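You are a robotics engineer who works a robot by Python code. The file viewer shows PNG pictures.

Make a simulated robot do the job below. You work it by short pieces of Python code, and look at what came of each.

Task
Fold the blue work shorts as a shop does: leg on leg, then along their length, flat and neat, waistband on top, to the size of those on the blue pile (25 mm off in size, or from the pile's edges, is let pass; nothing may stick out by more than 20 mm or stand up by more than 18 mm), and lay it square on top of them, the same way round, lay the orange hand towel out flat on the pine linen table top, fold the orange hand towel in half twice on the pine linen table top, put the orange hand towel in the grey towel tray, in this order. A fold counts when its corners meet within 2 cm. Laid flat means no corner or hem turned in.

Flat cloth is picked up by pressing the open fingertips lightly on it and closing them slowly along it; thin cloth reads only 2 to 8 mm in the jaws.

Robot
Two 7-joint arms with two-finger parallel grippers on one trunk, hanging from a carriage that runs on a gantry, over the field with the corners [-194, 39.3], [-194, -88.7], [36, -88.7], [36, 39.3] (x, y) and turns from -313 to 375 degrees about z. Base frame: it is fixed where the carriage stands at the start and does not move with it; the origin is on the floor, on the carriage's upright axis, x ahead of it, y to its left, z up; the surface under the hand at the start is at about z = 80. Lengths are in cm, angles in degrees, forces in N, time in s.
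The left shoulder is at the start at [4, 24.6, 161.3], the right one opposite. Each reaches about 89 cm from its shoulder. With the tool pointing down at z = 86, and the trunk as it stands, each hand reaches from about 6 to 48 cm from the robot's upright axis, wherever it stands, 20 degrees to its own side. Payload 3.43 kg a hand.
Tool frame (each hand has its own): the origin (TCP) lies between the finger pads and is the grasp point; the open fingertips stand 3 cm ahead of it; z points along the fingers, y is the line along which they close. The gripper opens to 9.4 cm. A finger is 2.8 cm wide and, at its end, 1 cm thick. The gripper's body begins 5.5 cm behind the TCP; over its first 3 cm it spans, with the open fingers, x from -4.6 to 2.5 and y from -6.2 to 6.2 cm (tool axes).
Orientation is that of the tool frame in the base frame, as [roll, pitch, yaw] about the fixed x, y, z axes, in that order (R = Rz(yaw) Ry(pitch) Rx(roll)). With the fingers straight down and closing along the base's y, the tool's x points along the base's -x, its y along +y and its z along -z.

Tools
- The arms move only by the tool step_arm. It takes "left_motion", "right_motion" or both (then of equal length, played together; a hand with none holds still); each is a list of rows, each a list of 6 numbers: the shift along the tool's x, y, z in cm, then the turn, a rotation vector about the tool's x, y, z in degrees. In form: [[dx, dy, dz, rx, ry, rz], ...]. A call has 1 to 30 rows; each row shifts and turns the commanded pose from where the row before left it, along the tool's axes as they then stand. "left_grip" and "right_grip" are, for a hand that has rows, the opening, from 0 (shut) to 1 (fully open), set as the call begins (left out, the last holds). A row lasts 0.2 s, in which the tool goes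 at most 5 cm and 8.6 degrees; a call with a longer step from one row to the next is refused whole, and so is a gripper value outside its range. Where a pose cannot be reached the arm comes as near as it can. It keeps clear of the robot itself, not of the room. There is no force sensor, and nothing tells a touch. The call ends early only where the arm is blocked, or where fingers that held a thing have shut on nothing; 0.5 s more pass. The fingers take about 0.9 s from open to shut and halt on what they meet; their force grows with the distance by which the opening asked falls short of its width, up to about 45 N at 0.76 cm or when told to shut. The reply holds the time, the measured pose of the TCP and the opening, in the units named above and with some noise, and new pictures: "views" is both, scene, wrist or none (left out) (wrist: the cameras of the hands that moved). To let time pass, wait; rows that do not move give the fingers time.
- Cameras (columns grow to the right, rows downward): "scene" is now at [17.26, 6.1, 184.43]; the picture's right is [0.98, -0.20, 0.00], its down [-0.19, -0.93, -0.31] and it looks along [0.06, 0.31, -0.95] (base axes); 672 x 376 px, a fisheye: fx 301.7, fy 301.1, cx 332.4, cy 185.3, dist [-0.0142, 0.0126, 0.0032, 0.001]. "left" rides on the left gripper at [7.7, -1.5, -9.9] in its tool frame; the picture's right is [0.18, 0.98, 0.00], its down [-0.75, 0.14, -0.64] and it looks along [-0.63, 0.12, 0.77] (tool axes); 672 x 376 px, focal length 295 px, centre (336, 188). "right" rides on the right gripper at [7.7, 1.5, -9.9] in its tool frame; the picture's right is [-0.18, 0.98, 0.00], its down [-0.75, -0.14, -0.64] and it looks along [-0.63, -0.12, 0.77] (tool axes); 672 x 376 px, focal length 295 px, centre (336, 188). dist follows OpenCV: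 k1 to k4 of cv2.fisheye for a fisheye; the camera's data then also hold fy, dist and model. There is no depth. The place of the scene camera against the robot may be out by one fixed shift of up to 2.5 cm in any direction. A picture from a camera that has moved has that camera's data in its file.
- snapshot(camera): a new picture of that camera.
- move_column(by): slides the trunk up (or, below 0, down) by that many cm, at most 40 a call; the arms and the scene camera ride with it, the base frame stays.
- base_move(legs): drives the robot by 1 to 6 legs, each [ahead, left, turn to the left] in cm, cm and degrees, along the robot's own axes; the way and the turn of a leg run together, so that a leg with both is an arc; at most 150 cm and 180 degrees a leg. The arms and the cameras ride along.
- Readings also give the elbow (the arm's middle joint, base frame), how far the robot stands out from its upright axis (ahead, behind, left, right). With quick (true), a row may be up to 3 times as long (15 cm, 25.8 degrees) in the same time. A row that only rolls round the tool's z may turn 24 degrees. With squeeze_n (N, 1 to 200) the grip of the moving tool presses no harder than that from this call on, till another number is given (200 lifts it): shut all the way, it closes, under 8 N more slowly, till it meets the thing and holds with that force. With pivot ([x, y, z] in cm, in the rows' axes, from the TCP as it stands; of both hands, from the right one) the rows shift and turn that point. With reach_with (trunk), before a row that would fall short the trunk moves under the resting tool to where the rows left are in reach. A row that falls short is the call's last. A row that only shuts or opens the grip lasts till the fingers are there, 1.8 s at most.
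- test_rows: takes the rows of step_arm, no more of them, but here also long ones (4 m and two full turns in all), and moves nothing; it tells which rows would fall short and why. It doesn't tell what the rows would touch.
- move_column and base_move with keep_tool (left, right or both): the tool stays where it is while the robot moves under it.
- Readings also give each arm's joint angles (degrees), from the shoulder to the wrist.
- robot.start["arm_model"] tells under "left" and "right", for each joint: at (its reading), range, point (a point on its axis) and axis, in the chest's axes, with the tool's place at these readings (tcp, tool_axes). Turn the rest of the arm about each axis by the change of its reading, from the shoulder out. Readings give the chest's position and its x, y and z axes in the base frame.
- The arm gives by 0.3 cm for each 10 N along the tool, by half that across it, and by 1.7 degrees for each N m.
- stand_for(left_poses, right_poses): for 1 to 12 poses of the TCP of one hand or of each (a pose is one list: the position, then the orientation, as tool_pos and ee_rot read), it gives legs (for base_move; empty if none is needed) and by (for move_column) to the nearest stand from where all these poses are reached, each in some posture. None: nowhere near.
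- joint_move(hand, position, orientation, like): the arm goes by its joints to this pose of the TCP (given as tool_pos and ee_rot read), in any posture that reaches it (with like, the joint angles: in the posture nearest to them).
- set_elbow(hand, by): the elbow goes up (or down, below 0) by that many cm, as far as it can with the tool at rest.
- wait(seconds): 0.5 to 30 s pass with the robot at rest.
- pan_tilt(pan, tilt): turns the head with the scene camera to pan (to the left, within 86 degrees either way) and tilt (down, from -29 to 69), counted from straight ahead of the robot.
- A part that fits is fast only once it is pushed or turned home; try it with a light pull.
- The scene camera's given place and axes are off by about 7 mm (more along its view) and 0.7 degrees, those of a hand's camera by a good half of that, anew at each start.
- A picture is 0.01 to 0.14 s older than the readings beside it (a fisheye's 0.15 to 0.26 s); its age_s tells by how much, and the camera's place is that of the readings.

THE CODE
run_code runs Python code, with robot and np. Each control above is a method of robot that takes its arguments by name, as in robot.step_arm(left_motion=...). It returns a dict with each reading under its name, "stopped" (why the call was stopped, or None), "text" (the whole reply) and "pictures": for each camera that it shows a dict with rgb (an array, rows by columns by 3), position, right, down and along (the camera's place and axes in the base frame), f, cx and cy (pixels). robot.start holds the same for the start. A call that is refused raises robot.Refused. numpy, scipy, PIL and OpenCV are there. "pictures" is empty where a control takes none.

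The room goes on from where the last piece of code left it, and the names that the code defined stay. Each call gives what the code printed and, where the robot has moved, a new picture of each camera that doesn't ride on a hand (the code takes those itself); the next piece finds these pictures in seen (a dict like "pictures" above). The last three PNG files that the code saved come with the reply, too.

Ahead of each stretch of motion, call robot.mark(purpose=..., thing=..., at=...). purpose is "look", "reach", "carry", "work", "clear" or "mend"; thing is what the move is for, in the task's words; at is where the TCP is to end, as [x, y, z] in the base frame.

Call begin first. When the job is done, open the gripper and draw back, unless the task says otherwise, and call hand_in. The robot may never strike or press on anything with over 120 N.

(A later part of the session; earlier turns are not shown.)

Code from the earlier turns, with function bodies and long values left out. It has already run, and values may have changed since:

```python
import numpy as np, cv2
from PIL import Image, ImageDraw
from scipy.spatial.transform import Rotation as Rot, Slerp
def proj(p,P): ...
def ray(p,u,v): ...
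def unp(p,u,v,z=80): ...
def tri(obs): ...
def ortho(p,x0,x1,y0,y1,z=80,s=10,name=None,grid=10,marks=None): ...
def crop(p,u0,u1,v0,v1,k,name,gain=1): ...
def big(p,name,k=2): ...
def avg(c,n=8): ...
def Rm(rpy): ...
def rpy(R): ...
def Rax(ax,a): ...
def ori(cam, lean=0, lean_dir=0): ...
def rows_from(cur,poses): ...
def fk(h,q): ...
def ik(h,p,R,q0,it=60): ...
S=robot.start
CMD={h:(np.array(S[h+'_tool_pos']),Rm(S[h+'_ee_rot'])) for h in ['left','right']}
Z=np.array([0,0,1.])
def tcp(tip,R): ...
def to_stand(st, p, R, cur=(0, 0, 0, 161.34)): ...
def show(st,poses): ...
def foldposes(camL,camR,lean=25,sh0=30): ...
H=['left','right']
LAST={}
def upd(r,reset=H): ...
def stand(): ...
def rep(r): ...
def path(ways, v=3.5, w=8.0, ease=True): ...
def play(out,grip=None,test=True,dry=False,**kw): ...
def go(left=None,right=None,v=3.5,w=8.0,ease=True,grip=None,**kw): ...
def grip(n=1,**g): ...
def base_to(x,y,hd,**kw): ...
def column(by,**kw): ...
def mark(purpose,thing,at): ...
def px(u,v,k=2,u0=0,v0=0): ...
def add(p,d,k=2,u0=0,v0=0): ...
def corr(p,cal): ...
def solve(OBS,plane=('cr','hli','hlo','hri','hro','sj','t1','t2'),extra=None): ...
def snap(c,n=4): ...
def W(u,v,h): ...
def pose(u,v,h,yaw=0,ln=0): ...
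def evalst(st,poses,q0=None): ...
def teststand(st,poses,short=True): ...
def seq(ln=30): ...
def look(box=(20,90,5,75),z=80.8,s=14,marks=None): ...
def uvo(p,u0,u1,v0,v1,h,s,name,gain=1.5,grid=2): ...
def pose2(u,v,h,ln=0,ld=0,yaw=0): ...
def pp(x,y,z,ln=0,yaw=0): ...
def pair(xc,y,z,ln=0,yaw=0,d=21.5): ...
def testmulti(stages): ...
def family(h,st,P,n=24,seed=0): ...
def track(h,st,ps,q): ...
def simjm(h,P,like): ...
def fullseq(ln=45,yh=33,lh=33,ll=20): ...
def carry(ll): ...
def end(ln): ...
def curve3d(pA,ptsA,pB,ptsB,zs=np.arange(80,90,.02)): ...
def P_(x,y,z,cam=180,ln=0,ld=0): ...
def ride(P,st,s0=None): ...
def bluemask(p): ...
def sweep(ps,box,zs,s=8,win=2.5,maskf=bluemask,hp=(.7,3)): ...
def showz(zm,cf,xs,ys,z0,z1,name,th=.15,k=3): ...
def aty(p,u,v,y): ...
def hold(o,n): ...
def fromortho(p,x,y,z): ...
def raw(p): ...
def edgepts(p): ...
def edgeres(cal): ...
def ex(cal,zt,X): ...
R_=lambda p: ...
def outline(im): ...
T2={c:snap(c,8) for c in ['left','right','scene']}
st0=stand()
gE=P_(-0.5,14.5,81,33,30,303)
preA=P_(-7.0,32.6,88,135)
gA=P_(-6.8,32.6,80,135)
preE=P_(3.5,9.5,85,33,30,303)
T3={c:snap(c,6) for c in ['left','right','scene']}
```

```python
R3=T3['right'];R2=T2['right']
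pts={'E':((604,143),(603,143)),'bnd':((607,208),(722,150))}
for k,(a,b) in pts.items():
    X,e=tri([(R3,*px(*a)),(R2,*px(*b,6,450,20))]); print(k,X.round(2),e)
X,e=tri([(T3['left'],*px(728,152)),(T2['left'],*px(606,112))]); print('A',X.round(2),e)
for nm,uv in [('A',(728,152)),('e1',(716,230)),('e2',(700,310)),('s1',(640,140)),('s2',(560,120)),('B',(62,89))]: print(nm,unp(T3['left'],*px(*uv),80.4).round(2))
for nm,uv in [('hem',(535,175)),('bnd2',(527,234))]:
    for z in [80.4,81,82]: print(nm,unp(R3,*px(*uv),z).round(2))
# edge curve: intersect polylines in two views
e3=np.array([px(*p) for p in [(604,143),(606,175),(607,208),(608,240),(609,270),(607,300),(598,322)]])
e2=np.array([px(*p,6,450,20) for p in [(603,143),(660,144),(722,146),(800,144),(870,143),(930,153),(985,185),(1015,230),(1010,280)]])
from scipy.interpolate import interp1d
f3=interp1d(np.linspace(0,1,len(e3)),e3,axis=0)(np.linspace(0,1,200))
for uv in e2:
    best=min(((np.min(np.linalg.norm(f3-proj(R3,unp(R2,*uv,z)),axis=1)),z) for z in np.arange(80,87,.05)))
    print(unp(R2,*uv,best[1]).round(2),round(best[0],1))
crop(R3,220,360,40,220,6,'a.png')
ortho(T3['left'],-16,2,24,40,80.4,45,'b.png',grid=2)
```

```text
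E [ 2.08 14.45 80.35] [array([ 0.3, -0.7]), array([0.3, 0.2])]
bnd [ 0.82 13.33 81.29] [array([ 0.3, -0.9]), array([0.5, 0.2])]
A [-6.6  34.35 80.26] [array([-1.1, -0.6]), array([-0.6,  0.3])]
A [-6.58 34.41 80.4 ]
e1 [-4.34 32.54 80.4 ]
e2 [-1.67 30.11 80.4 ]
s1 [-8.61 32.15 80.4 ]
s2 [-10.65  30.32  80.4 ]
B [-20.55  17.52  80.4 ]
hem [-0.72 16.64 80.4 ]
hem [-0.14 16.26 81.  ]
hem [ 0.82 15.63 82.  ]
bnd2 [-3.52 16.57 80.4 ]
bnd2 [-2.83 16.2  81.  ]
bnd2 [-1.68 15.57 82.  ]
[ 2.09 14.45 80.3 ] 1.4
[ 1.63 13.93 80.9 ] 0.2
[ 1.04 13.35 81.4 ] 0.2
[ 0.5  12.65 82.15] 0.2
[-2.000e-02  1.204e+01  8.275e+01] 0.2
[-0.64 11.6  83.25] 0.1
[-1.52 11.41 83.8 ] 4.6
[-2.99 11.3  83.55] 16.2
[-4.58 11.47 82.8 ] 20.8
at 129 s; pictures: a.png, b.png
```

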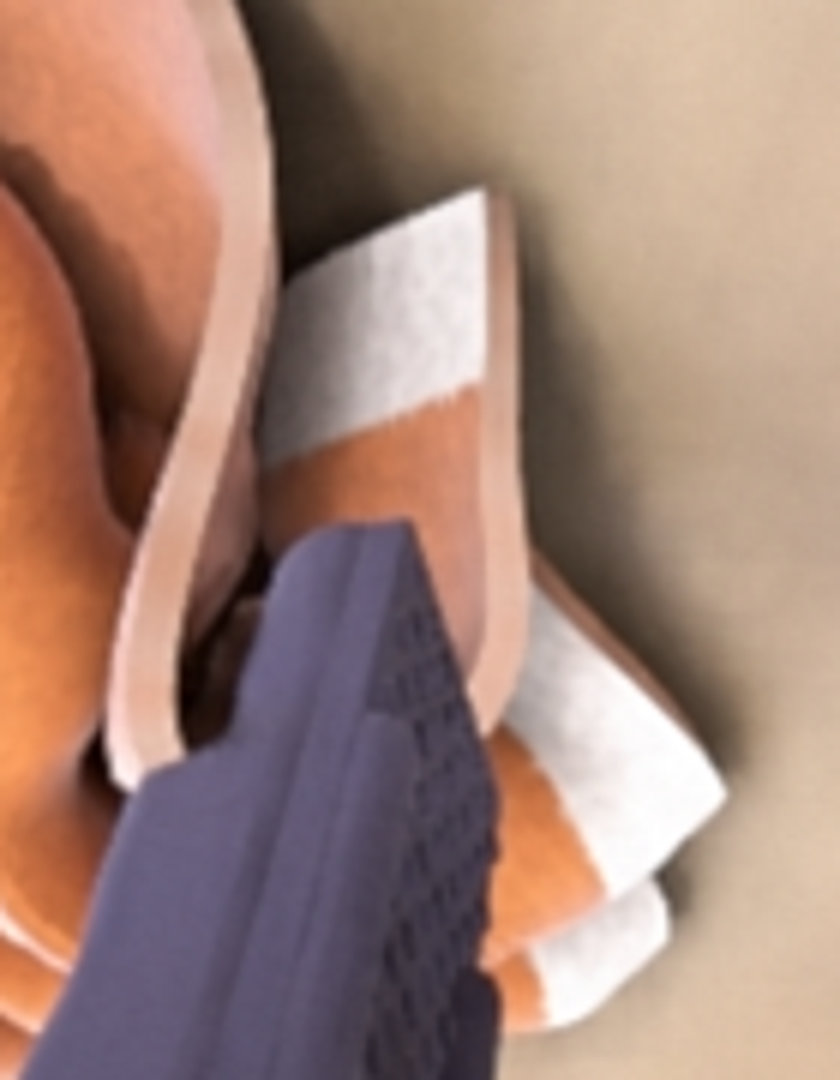

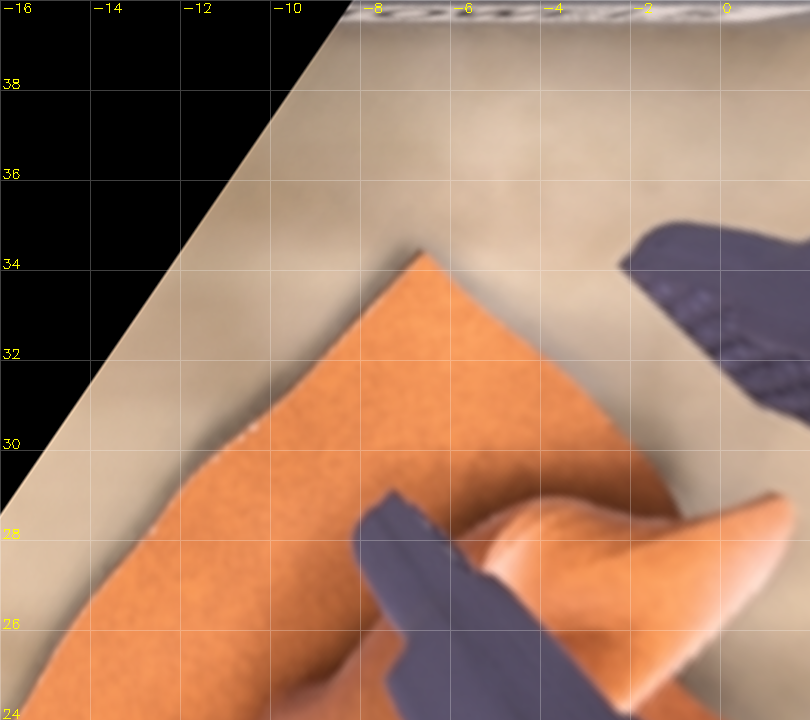

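```python
e3=np.array([px(*p) for p in [(450,5),(480,32),(505,75),(520,125),(521,170),(508,220),(493,270),(485,305),(487,335)]])
e2=np.array([px(*p,6,450,20) for p in [(1015,260),(985,305),(920,322),(860,310),(800,290),(700,258),(600,245),(520,250),(450,266),(370,300),(300,345)]])
f3=interp1d(np.linspace(0,1,len(e3)),e3,axis=0)(np.linspace(0,1,300))
OV=[]
for uv in e2:
    best=min(((np.min(np.linalg.norm(f3-proj(R3,unp(R2,*uv,z)),axis=1)),z) for z in np.arange(80,87,.05)))
    X=unp(R2,*uv,best[1]); OV.append(X)
    d=X-[2.09,14.45,80]; a=np.radians(228); b=np.radians(138)
    print(X.round(2),round(best[0],1),' s,d,h=',np.round([d@[np.cos(a),np.sin(a),0],d@[np.cos(b),np.sin(b),0],d[2]],1))
ortho(T2['scene'],-10,10,5,25,83,40,'c.png',grid=5,marks=OV)
```

```text
[-0.45 12.65 86.95] 10.0  s,d,h= [3.  0.7 6.9]
[-0.9  13.24 86.9 ] 4.8  s,d,h= [2.9 1.4 6.9]
[-1.02 13.81 86.15] 0.4  s,d,h= [2.6 1.9 6.1]
[-0.43 14.23 85.65] 0.2  s,d,h= [1.9 1.7 5.6]
[ 0.2  14.55 85.  ] 0.4  s,d,h= [1.2 1.5 5. ]
[ 1.16 15.1  83.75] 0.2  s,d,h= [0.1 1.1 3.7]
[ 1.97 15.88 82.6 ] 0.3  s,d,h= [-1.   1.   2.6]
[ 2.61 16.74 81.95] 0.1  s,d,h= [-2.1  1.1  1.9]
[ 3.08 17.66 81.5 ] 0.2  s,d,h= [-3.   1.4  1.5]
[ 3.65 18.96 81.4 ] 0.1  s,d,h= [-4.4  1.9  1.4]
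[ 3.36 20.25 80.5 ] 3.5  s,d,h= [-5.2  2.9  0.5]
at 129 s; pictures: c.png
```

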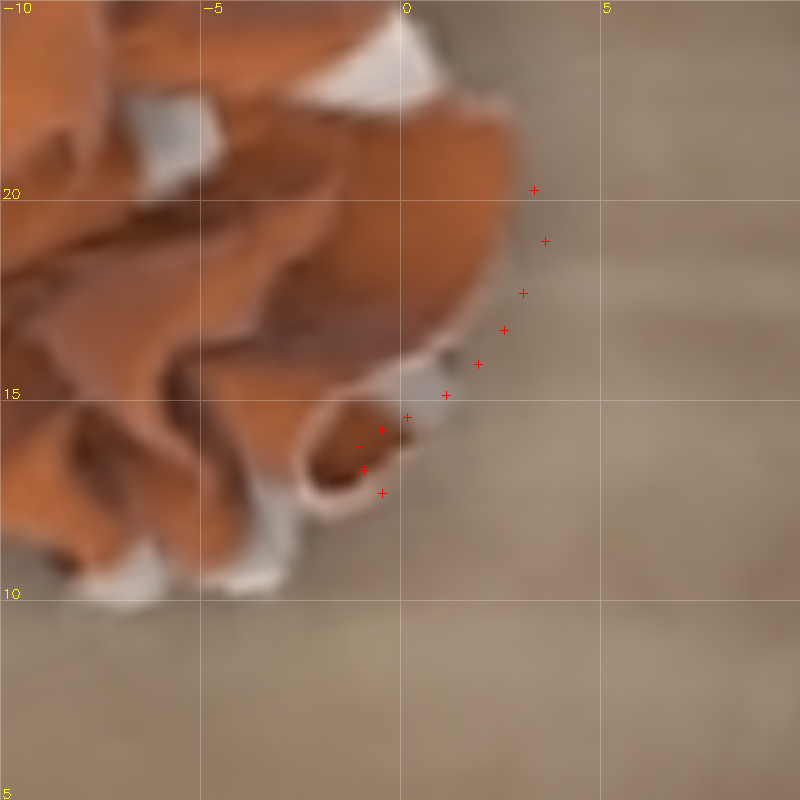

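```python
def az(a): return np.array([np.cos(np.radians(a)),np.sin(np.radians(a)),0.])
E0=np.array([2.09,14.45,80]); es,ed=az(228),az(138)
rho,be=np.radians(25),np.radians(45)
nn=-np.sin(rho)*es+np.cos(rho)*Z; xt=-(np.cos(rho)*es+np.sin(rho)*Z); zt=np.cos(be)*ed-np.sin(be)*nn
RE=np.stack([xt,np.cross(zt,xt),zt],1); print(RE.round(2))
def PE(s,d,h): return (tcp(E0+s*es+d*ed+h*np.asarray(Z),RE),RE)
A0=np.array([-6.58,34.40,0]); au,av=az(-41),az(-131)
def PA(u,v,z,ln=3): p=A0+u*au+v*av; return P_(p[0],p[1],z,139,ln,49)
L=[PA(-0.9,1.2,82.6),PA(-0.2,1.5,81.3),PA(1.25,1.75,80.9)]
Rr=[PE(2.55,-2.8,2.6),PE(2.55,-0.5,2.33),PE(2.55,2.5,2.3)]
# clearance of gripper body and camera over the table
for P in Rr[-1:]:
    for q in [(2.5,6.2,-5.5),(2.5,6.2,-8.5),(7.7,1.5,-9.9),(1.4,2.4,3)]: print(q,(P[0]+P[1]@q).round(1))
go(left=L,right=Rr,v=[2.5,1.2,1.0],dry=True)
im=np.array(Image.fromarray(R3['rgb']).resize((1344,752),Image.LANCZOS)); P=Rr[-1]
for y in (-1.4,1.4):
    q=np.array([P[0]+P[1]@np.array(c) for c in [(1.4,y,3),(-1.4,y,3),(-1.4,y,0),(1.4,y,0)]]); cv2.polylines(im,[(proj(R3,q)*2+.5).astype(np.int32)],True,(0,255,0) if y<0 else (0,0,255),1)
Image.fromarray(im[50:450,380:800]).resize((1050,1000)).save('a.png')
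im=np.array(Image.fromarray(R2['rgb']).resize((672*5,376*5),Image.LANCZOS))
for y in (-1.4,1.4):
    q=np.array([P[0]+P[1]@np.array(c) for c in [(1.4,y,3),(-1.4,y,3),(-1.4,y,0),(1.4,y,0)]]); cv2.polylines(im,[(proj(R2,q)*5+2).astype(np.int32)],True,(0,255,0) if y<0 else (0,0,255),1)
Image.fromarray(im[50:550,2600:3250]).resize((1300,1000)).save('b.png')
```

```text
[[ 0.61  0.33 -0.73]
 [ 0.67 -0.7   0.25]
 [-0.42 -0.64 -0.64]]
(2.5, 6.2, -5.5) [ 8.2  9.5 82.7]
(2.5, 6.2, -8.5) [10.4  8.7 84.6]
(7.7, 1.5, -9.9) [13.  15.1 86.4]
(1.4, 2.4, 3) [ 0.2 13.5 80.2]
10 rows: every row is in reach
at 129 s; pictures: scene, a.png, b.png
```

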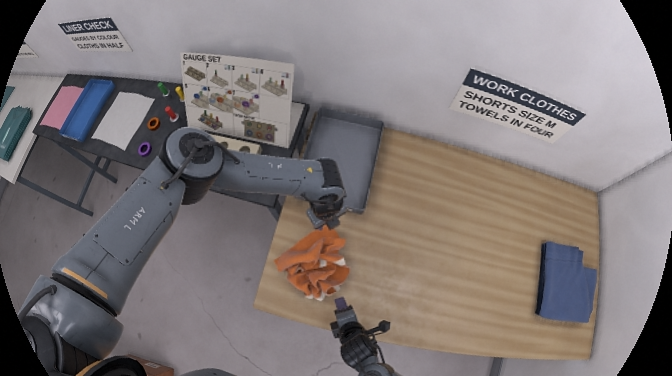

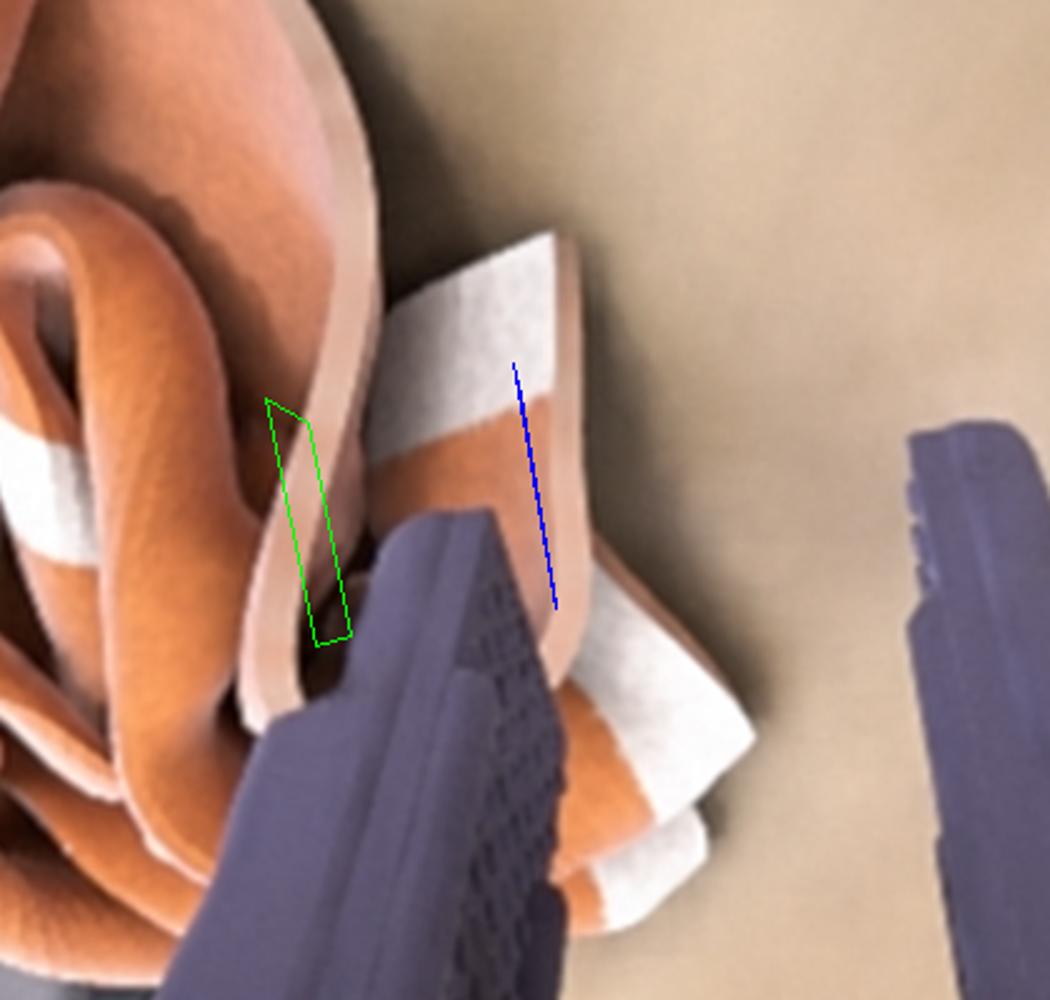

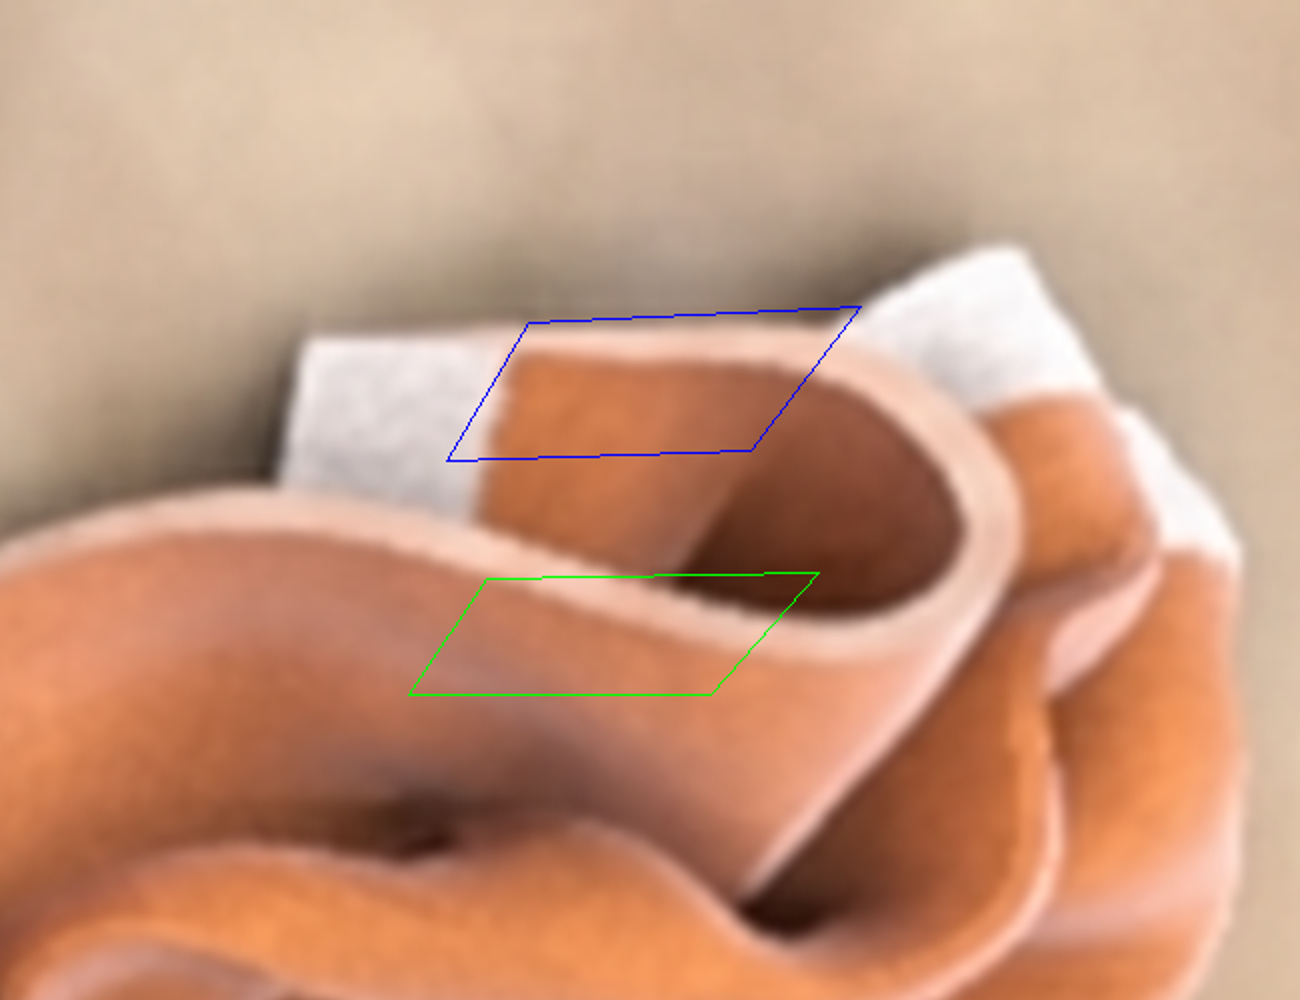

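```python
mark('reach','orange hand towel',Rr[-1][0])
L=[PA(-0.9,1.2,82.6),PA(0.3,1.6,81.4),PA(1.25,1.75,80.7)]
r=go(left=L,right=Rr,v=[2.5,1.2,1.0],grip={'left':4.6,'right':2.8})
T4={c:snap(c,4) for c in ['left','right']}
big(T4['left'],'a.png');big(T4['right'],'b.png')
```

```text
t=131.0 stop=None | l [-6.72 32.35 83.69] err [-0.04 -0.03 -0.01] w=4.64 | r [ 0.7  13.51 84.27] err [-0.    0.04  0.05] w=2.79
at 131 s; pictures: scene, a.png, b.png
```

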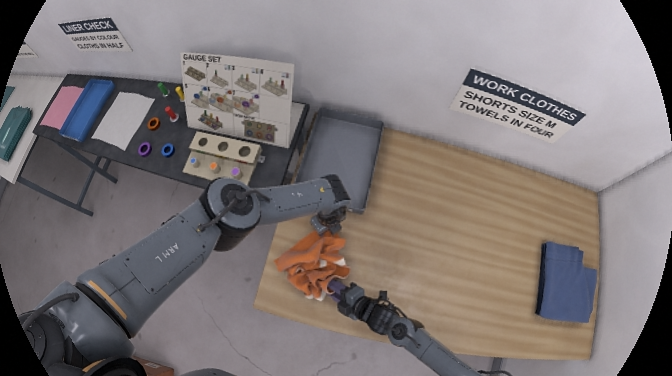

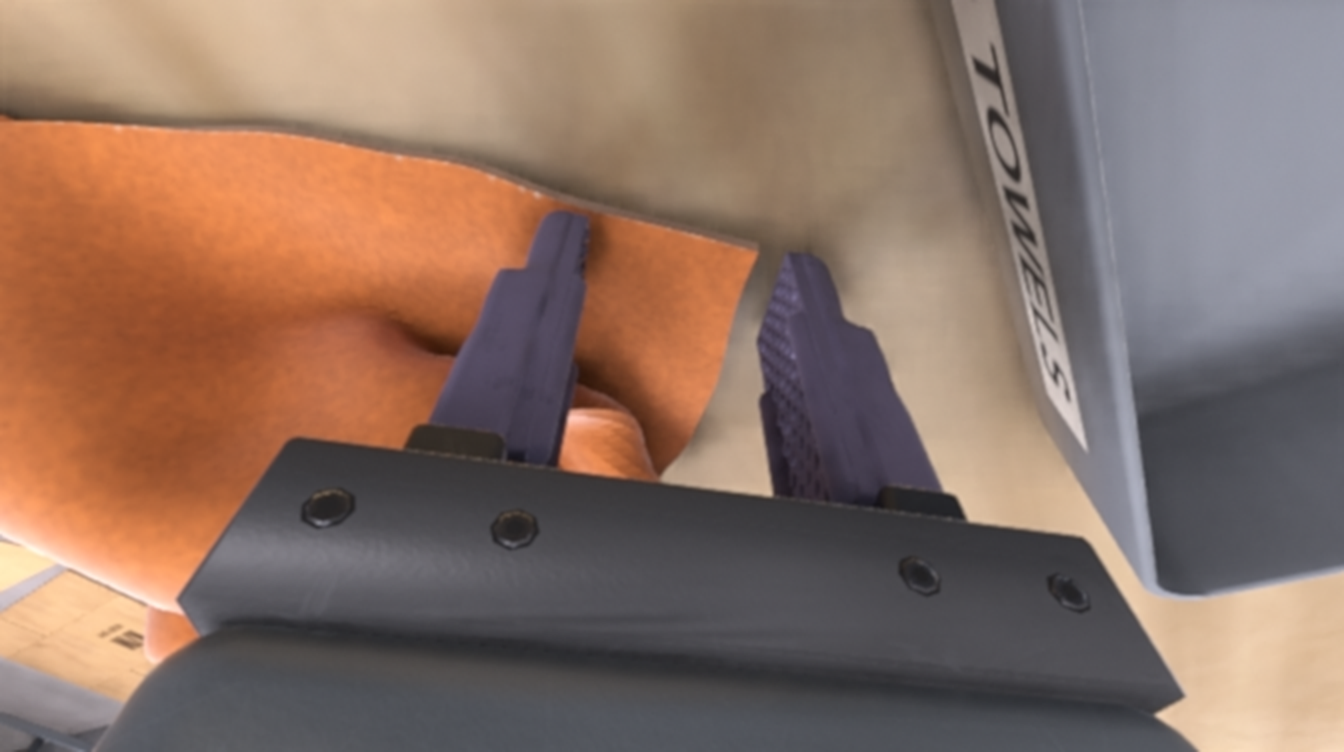

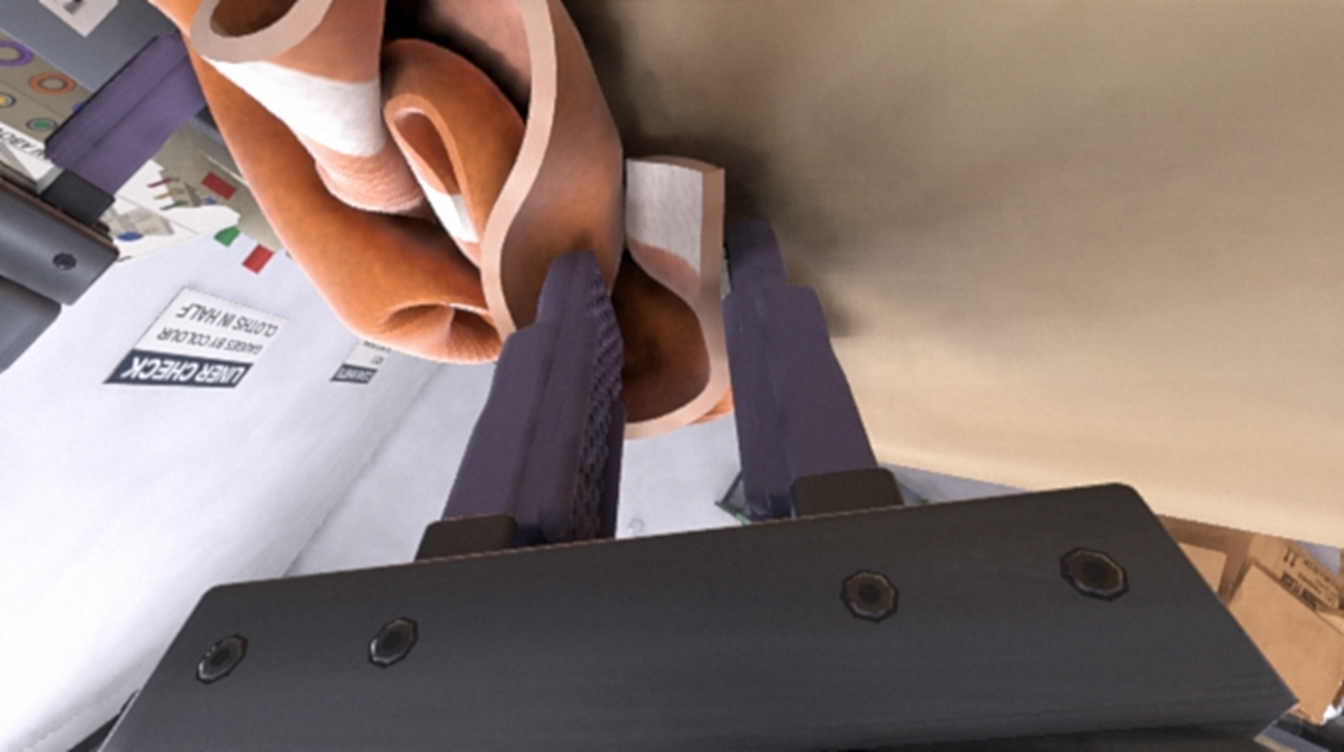

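```python
R4=T4['right']; P=CMD['right']
for z in [80.2,80.6,81.0,81.5,82]:
    X=unp(R4,*px(712,170),z); d=X-E0; print('corner',z,np.round([d@es,d@ed],2),'tool',(P[1].T@(X-P[0])).round(2))
for z in [81,81.5,82,82.5,83]:
    X=unp(R4,*px(710,282),z); d=X-E0; print('bnd',z,np.round([d@es,d@ed],2),'tool',(P[1].T@(X-P[0])).round(2))
crop(R4,280,400,60,230,6,'a.png',1.3)
s4=snap('scene',6); ortho(s4,-10,10,5,25,81,40,'b.png',grid=5,marks=[(2.09,14.45)])
```

```text
corner 80.2 [0.98 2.01] tool [2.31 1.22 3.53]
corner 80.6 [0.44 1.42] tool [2.63 1.22 2.7 ]
corner 81.0 [-0.1   0.83] tool [2.95 1.22 1.86]
corner 81.5 [-0.77  0.1 ] tool [3.35 1.22 0.82]
corner 82 [-1.44 -0.64] tool [ 3.75  1.22 -0.22]
bnd 81 [4.8 3.6] tool [-1.49  0.73  5.29]
bnd 81.5 [3.66 2.6 ] tool [-0.67  0.77  3.92]
bnd 82 [2.52 1.6 ] tool [0.15 0.82 2.55]
bnd 82.5 [1.38 0.61] tool [0.97 0.86 1.18]
bnd 83 [ 0.24 -0.39] tool [ 1.79  0.91 -0.18]
at 131 s; pictures: a.png, b.png
```

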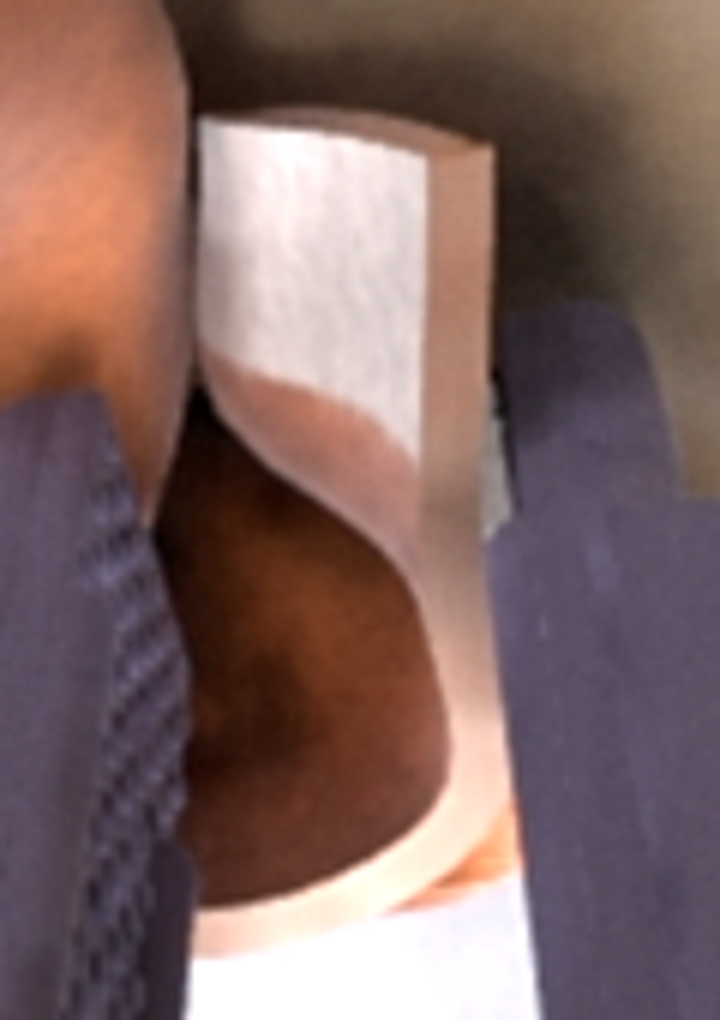

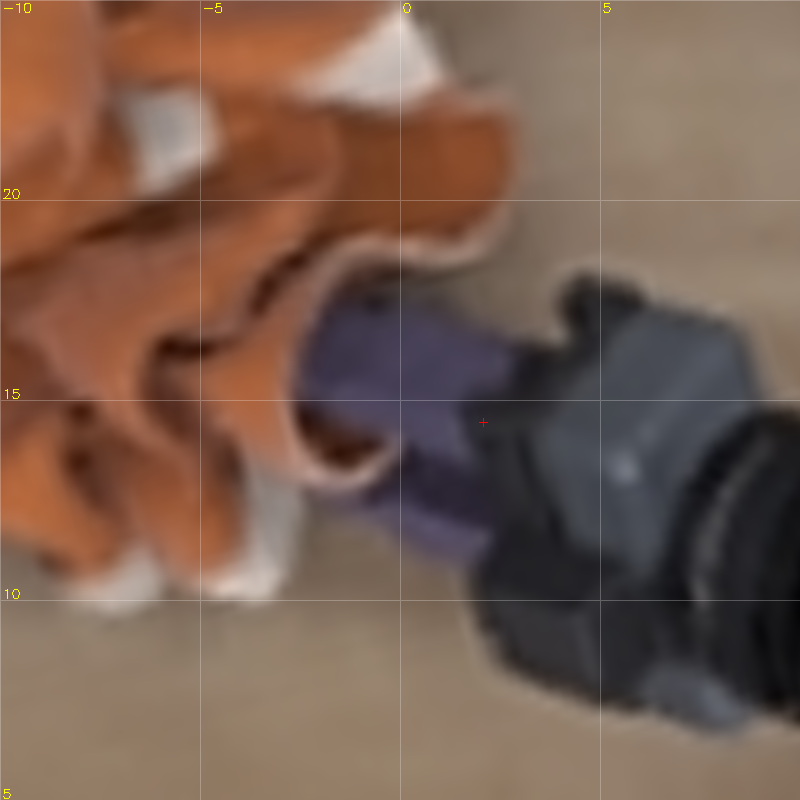

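```python
mark('reach','orange hand towel',PA(1.25,3.6,80)[0])
r=play({'left':[PA(1.25,1.75,80.2),PA(1.25,1.75,79.95)],'right':[CMD['right']]*2},grip={'right':0},test=False)
r=play({'left':[PA(1.25,2.25,79.95),PA(1.25,2.75,79.95)]},grip={'left':2.6},test=False)
T5=snap('left',2); crop(T5,220,460,40,250,5,'c.png')
r=play({'left':[PA(1.25,3.2,79.95),PA(1.25,3.6,79.97),PA(1.25,3.6,79.97)]},grip={'left':0},test=False)
T5={c:snap(c,3) for c in H}
big(T5['left'],'a.png');big(T5['right'],'b.png')
```

```text
t=132.2 stop=None | l [-6.68 32.44 83.18] err [0.   0.06 0.23] w=4.66 | r [ 0.67 13.54 84.26] err [-0.03  0.07  0.04] w=0.32
t=133.2 stop=None | l [-7.27 31.76 83.22] err [0.07 0.14 0.27] w=2.56 | r [ 0.71 13.53 84.26] err [0.01 0.06 0.04] w=0.27
t=134.2 stop=None | l [-7.87 31.14 83.26] err [0.03 0.16 0.29] w=0.80 | r [ 0.7  13.55 84.26] err [-0.    0.08  0.04] w=0.27
at 134 s; pictures: scene, c.png, a.png, b.png
```

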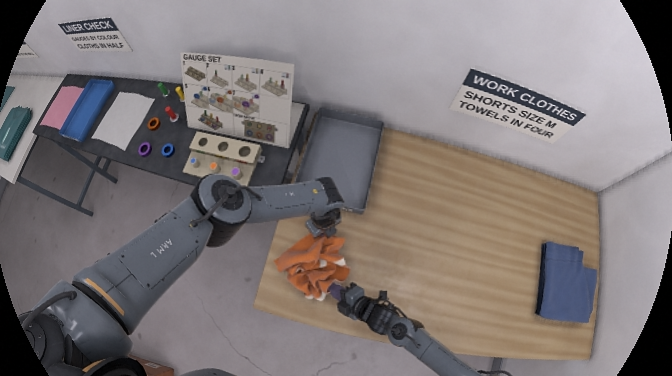

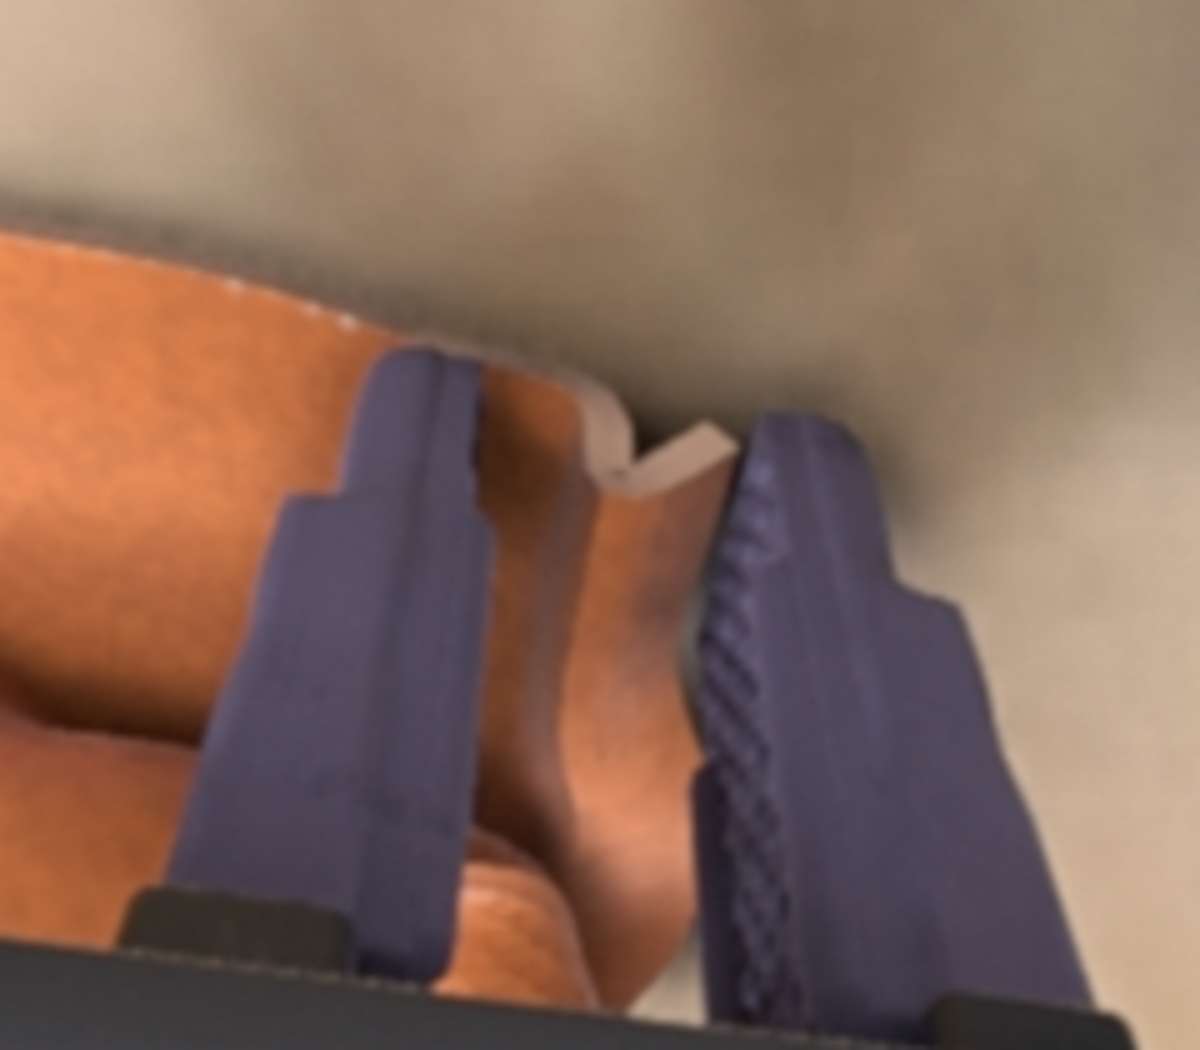

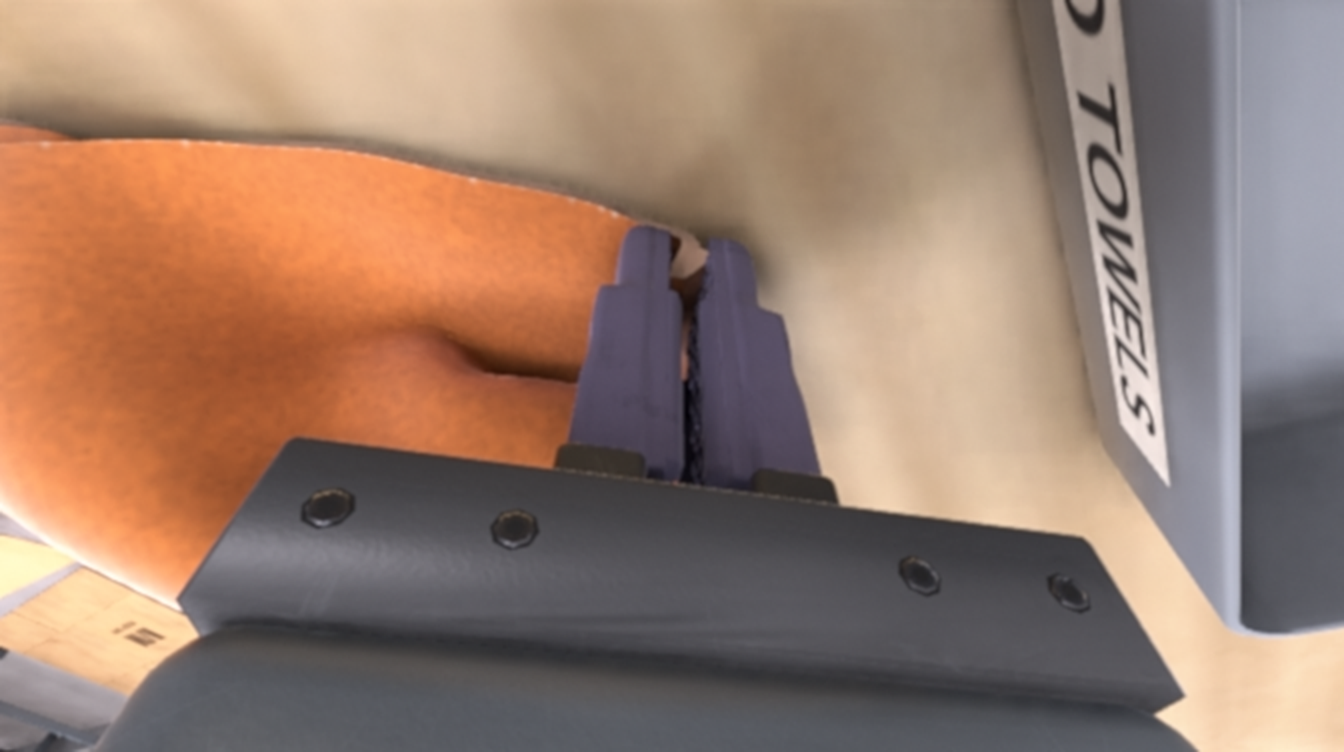

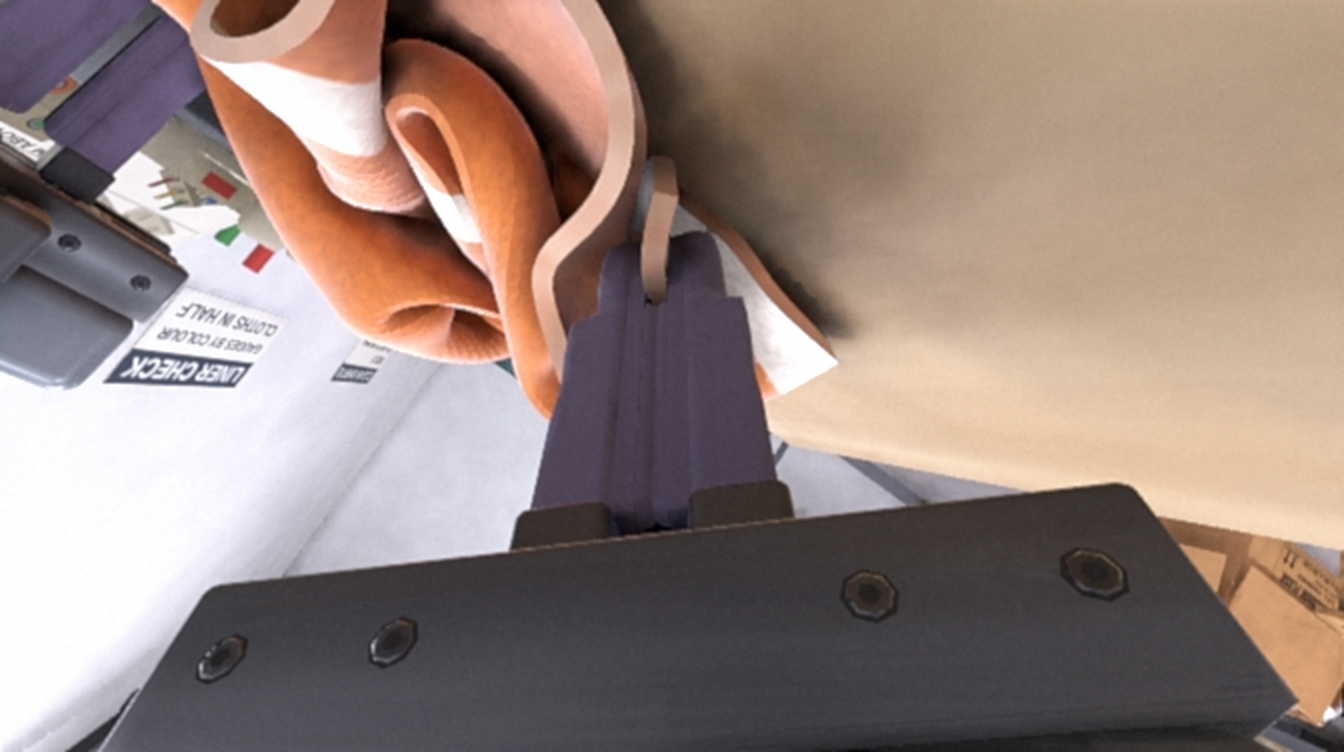

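```python
def mid(Ra,Rb,t): return Slerp([0,1],Rot.from_matrix([Ra,Rb]))(t).as_matrix()
def PT(x,y,z,R): return (tcp([x,y,z],R),R)
RL1=ori(180,35,270); RR1=ori(360,35,270); RL0=CMD['left'][1]; RR0=CMD['right'][1]
L=[PT(-8,30,86,mid(RL0,RL1,.15)),PT(-10,27,98,mid(RL0,RL1,.55)),PT(-11,24,111,RL1)]
Rr=[PT(2.5,12.5,86,mid(RR0,RR1,.15)),PT(13,17,98,mid(RR0,RR1,.55)),PT(26,24,111,RR1)]
mark('work','orange hand towel',L[-1][0])
r=go(left=L,right=Rr,v=[2,3,3])
print(LAST['left_joint angles'],LAST['right_joint angles'],stand())
T6={c:snap(c,4) for c in H+['scene']}
big(T6['left'],'a.png');big(T6['right'],'b.png');big(T6['scene'],'c.png')
```

```text
t=137.9 stop=None | l [-10.98  22.2  113.48] err [ 0.02 -0.08  0.02] w=0.40 | r [ 26.02  22.32 113.49] err [0.02 0.04 0.03] w=0.27
[91.5, 1.3, -133.7, 131.9, -83.3, -53.1, 141.0] [-8.0, 71.2, -39.8, 140.2, -11.8, -63.4, -3.9] (-0.16, -10.34, np.float64(89.89113814992211), 152.84)
at 139 s; pictures: scene, a.png, b.png, c.png
```

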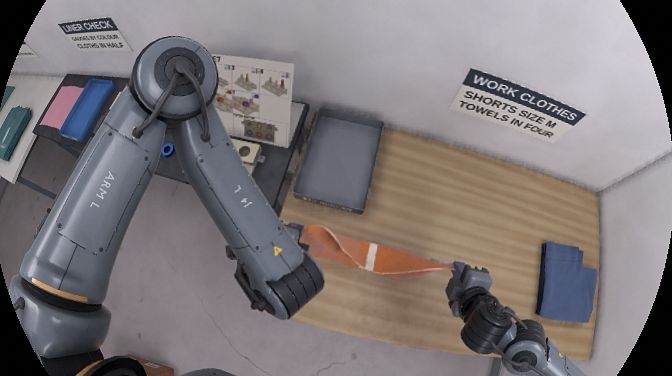

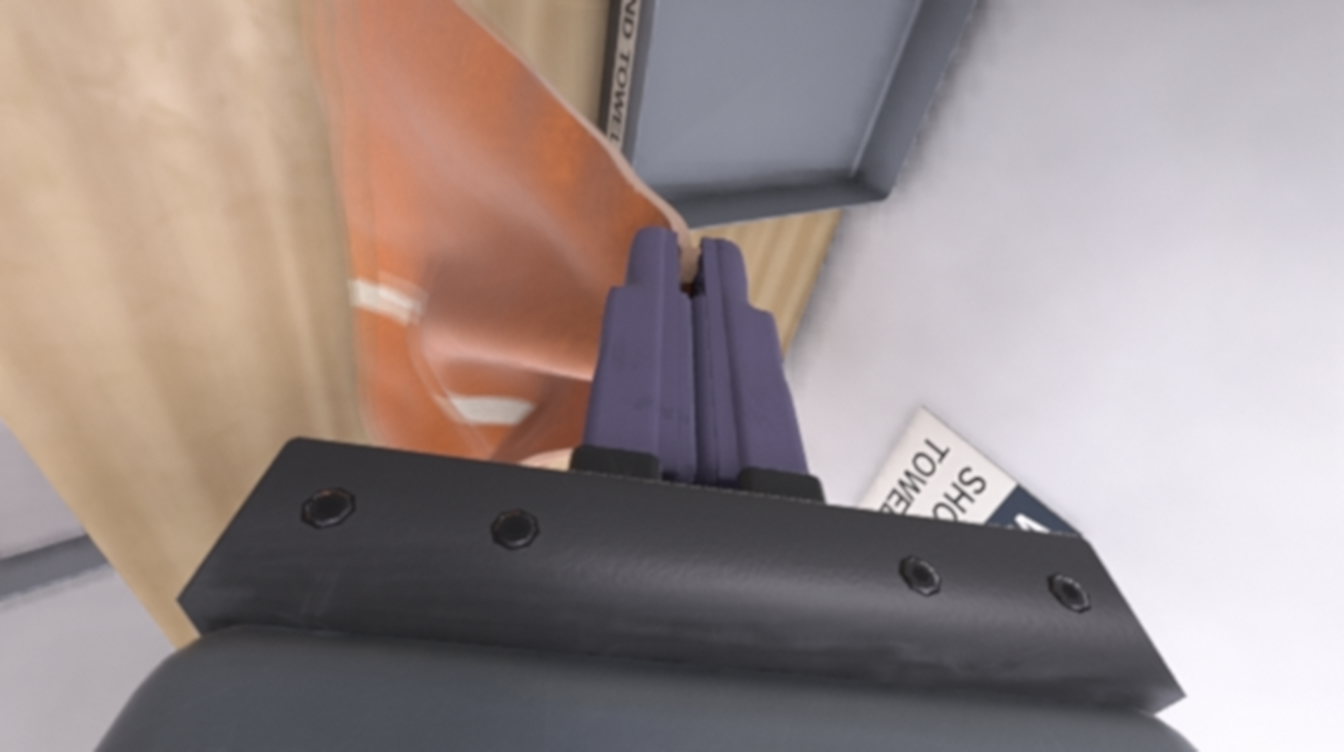

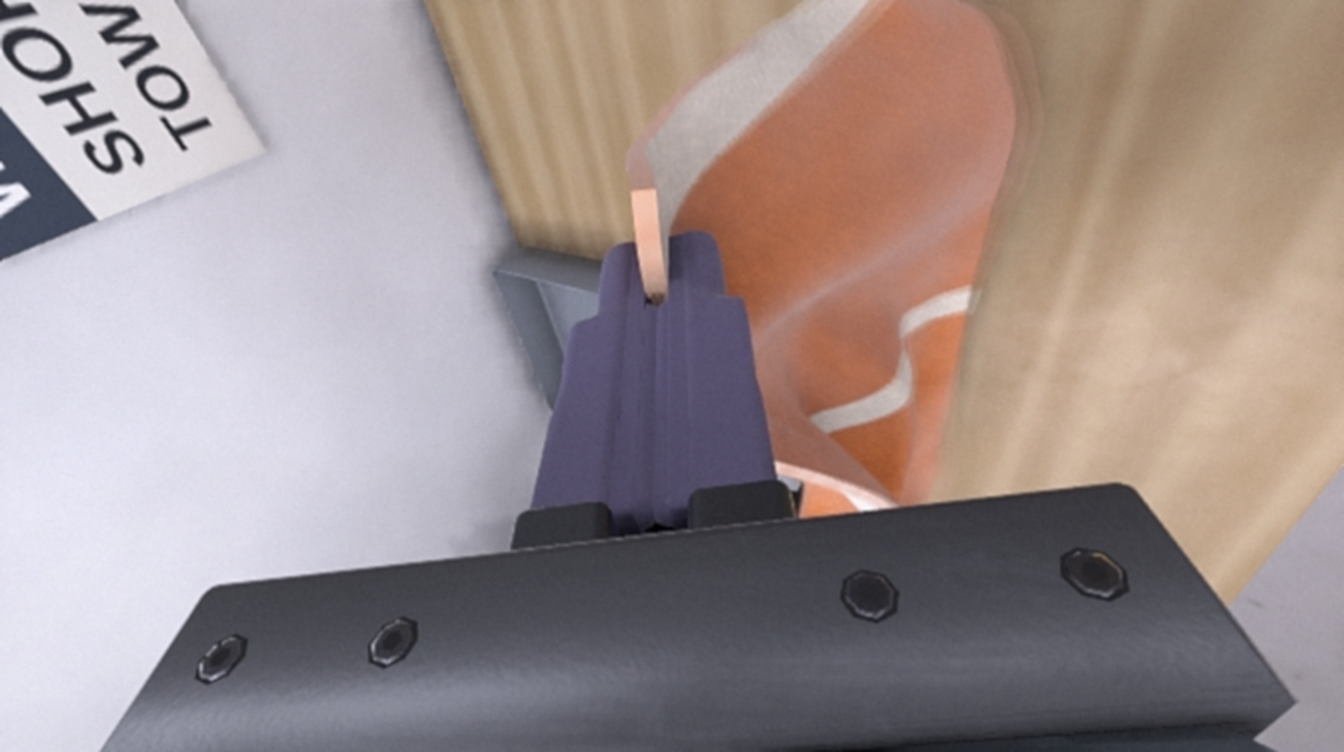

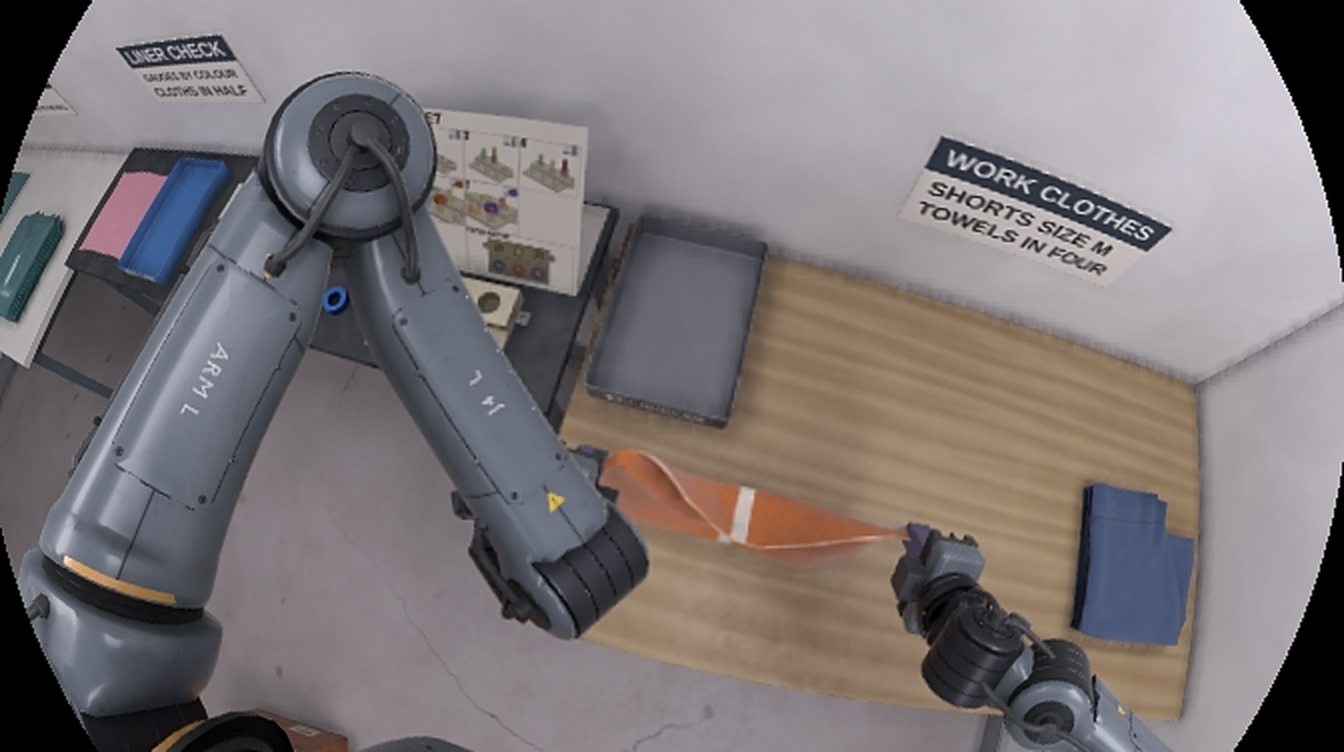

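```python
T6={c:snap(c,2) for c in H+['scene']}
crop(T6['scene'],280,480,205,305,7,'c.png',1.2);big(T6['left'],'a.png');big(T6['right'],'b.png')
print([proj(T6['scene'],CMD[h][0]+3*CMD[h][1][:,2]) for h in H])
```

```text
[array([298.27828805, 231.90583313]), array([459.05055376, 269.11504895])]
at 142 s; pictures: c.png, a.png, b.png
```

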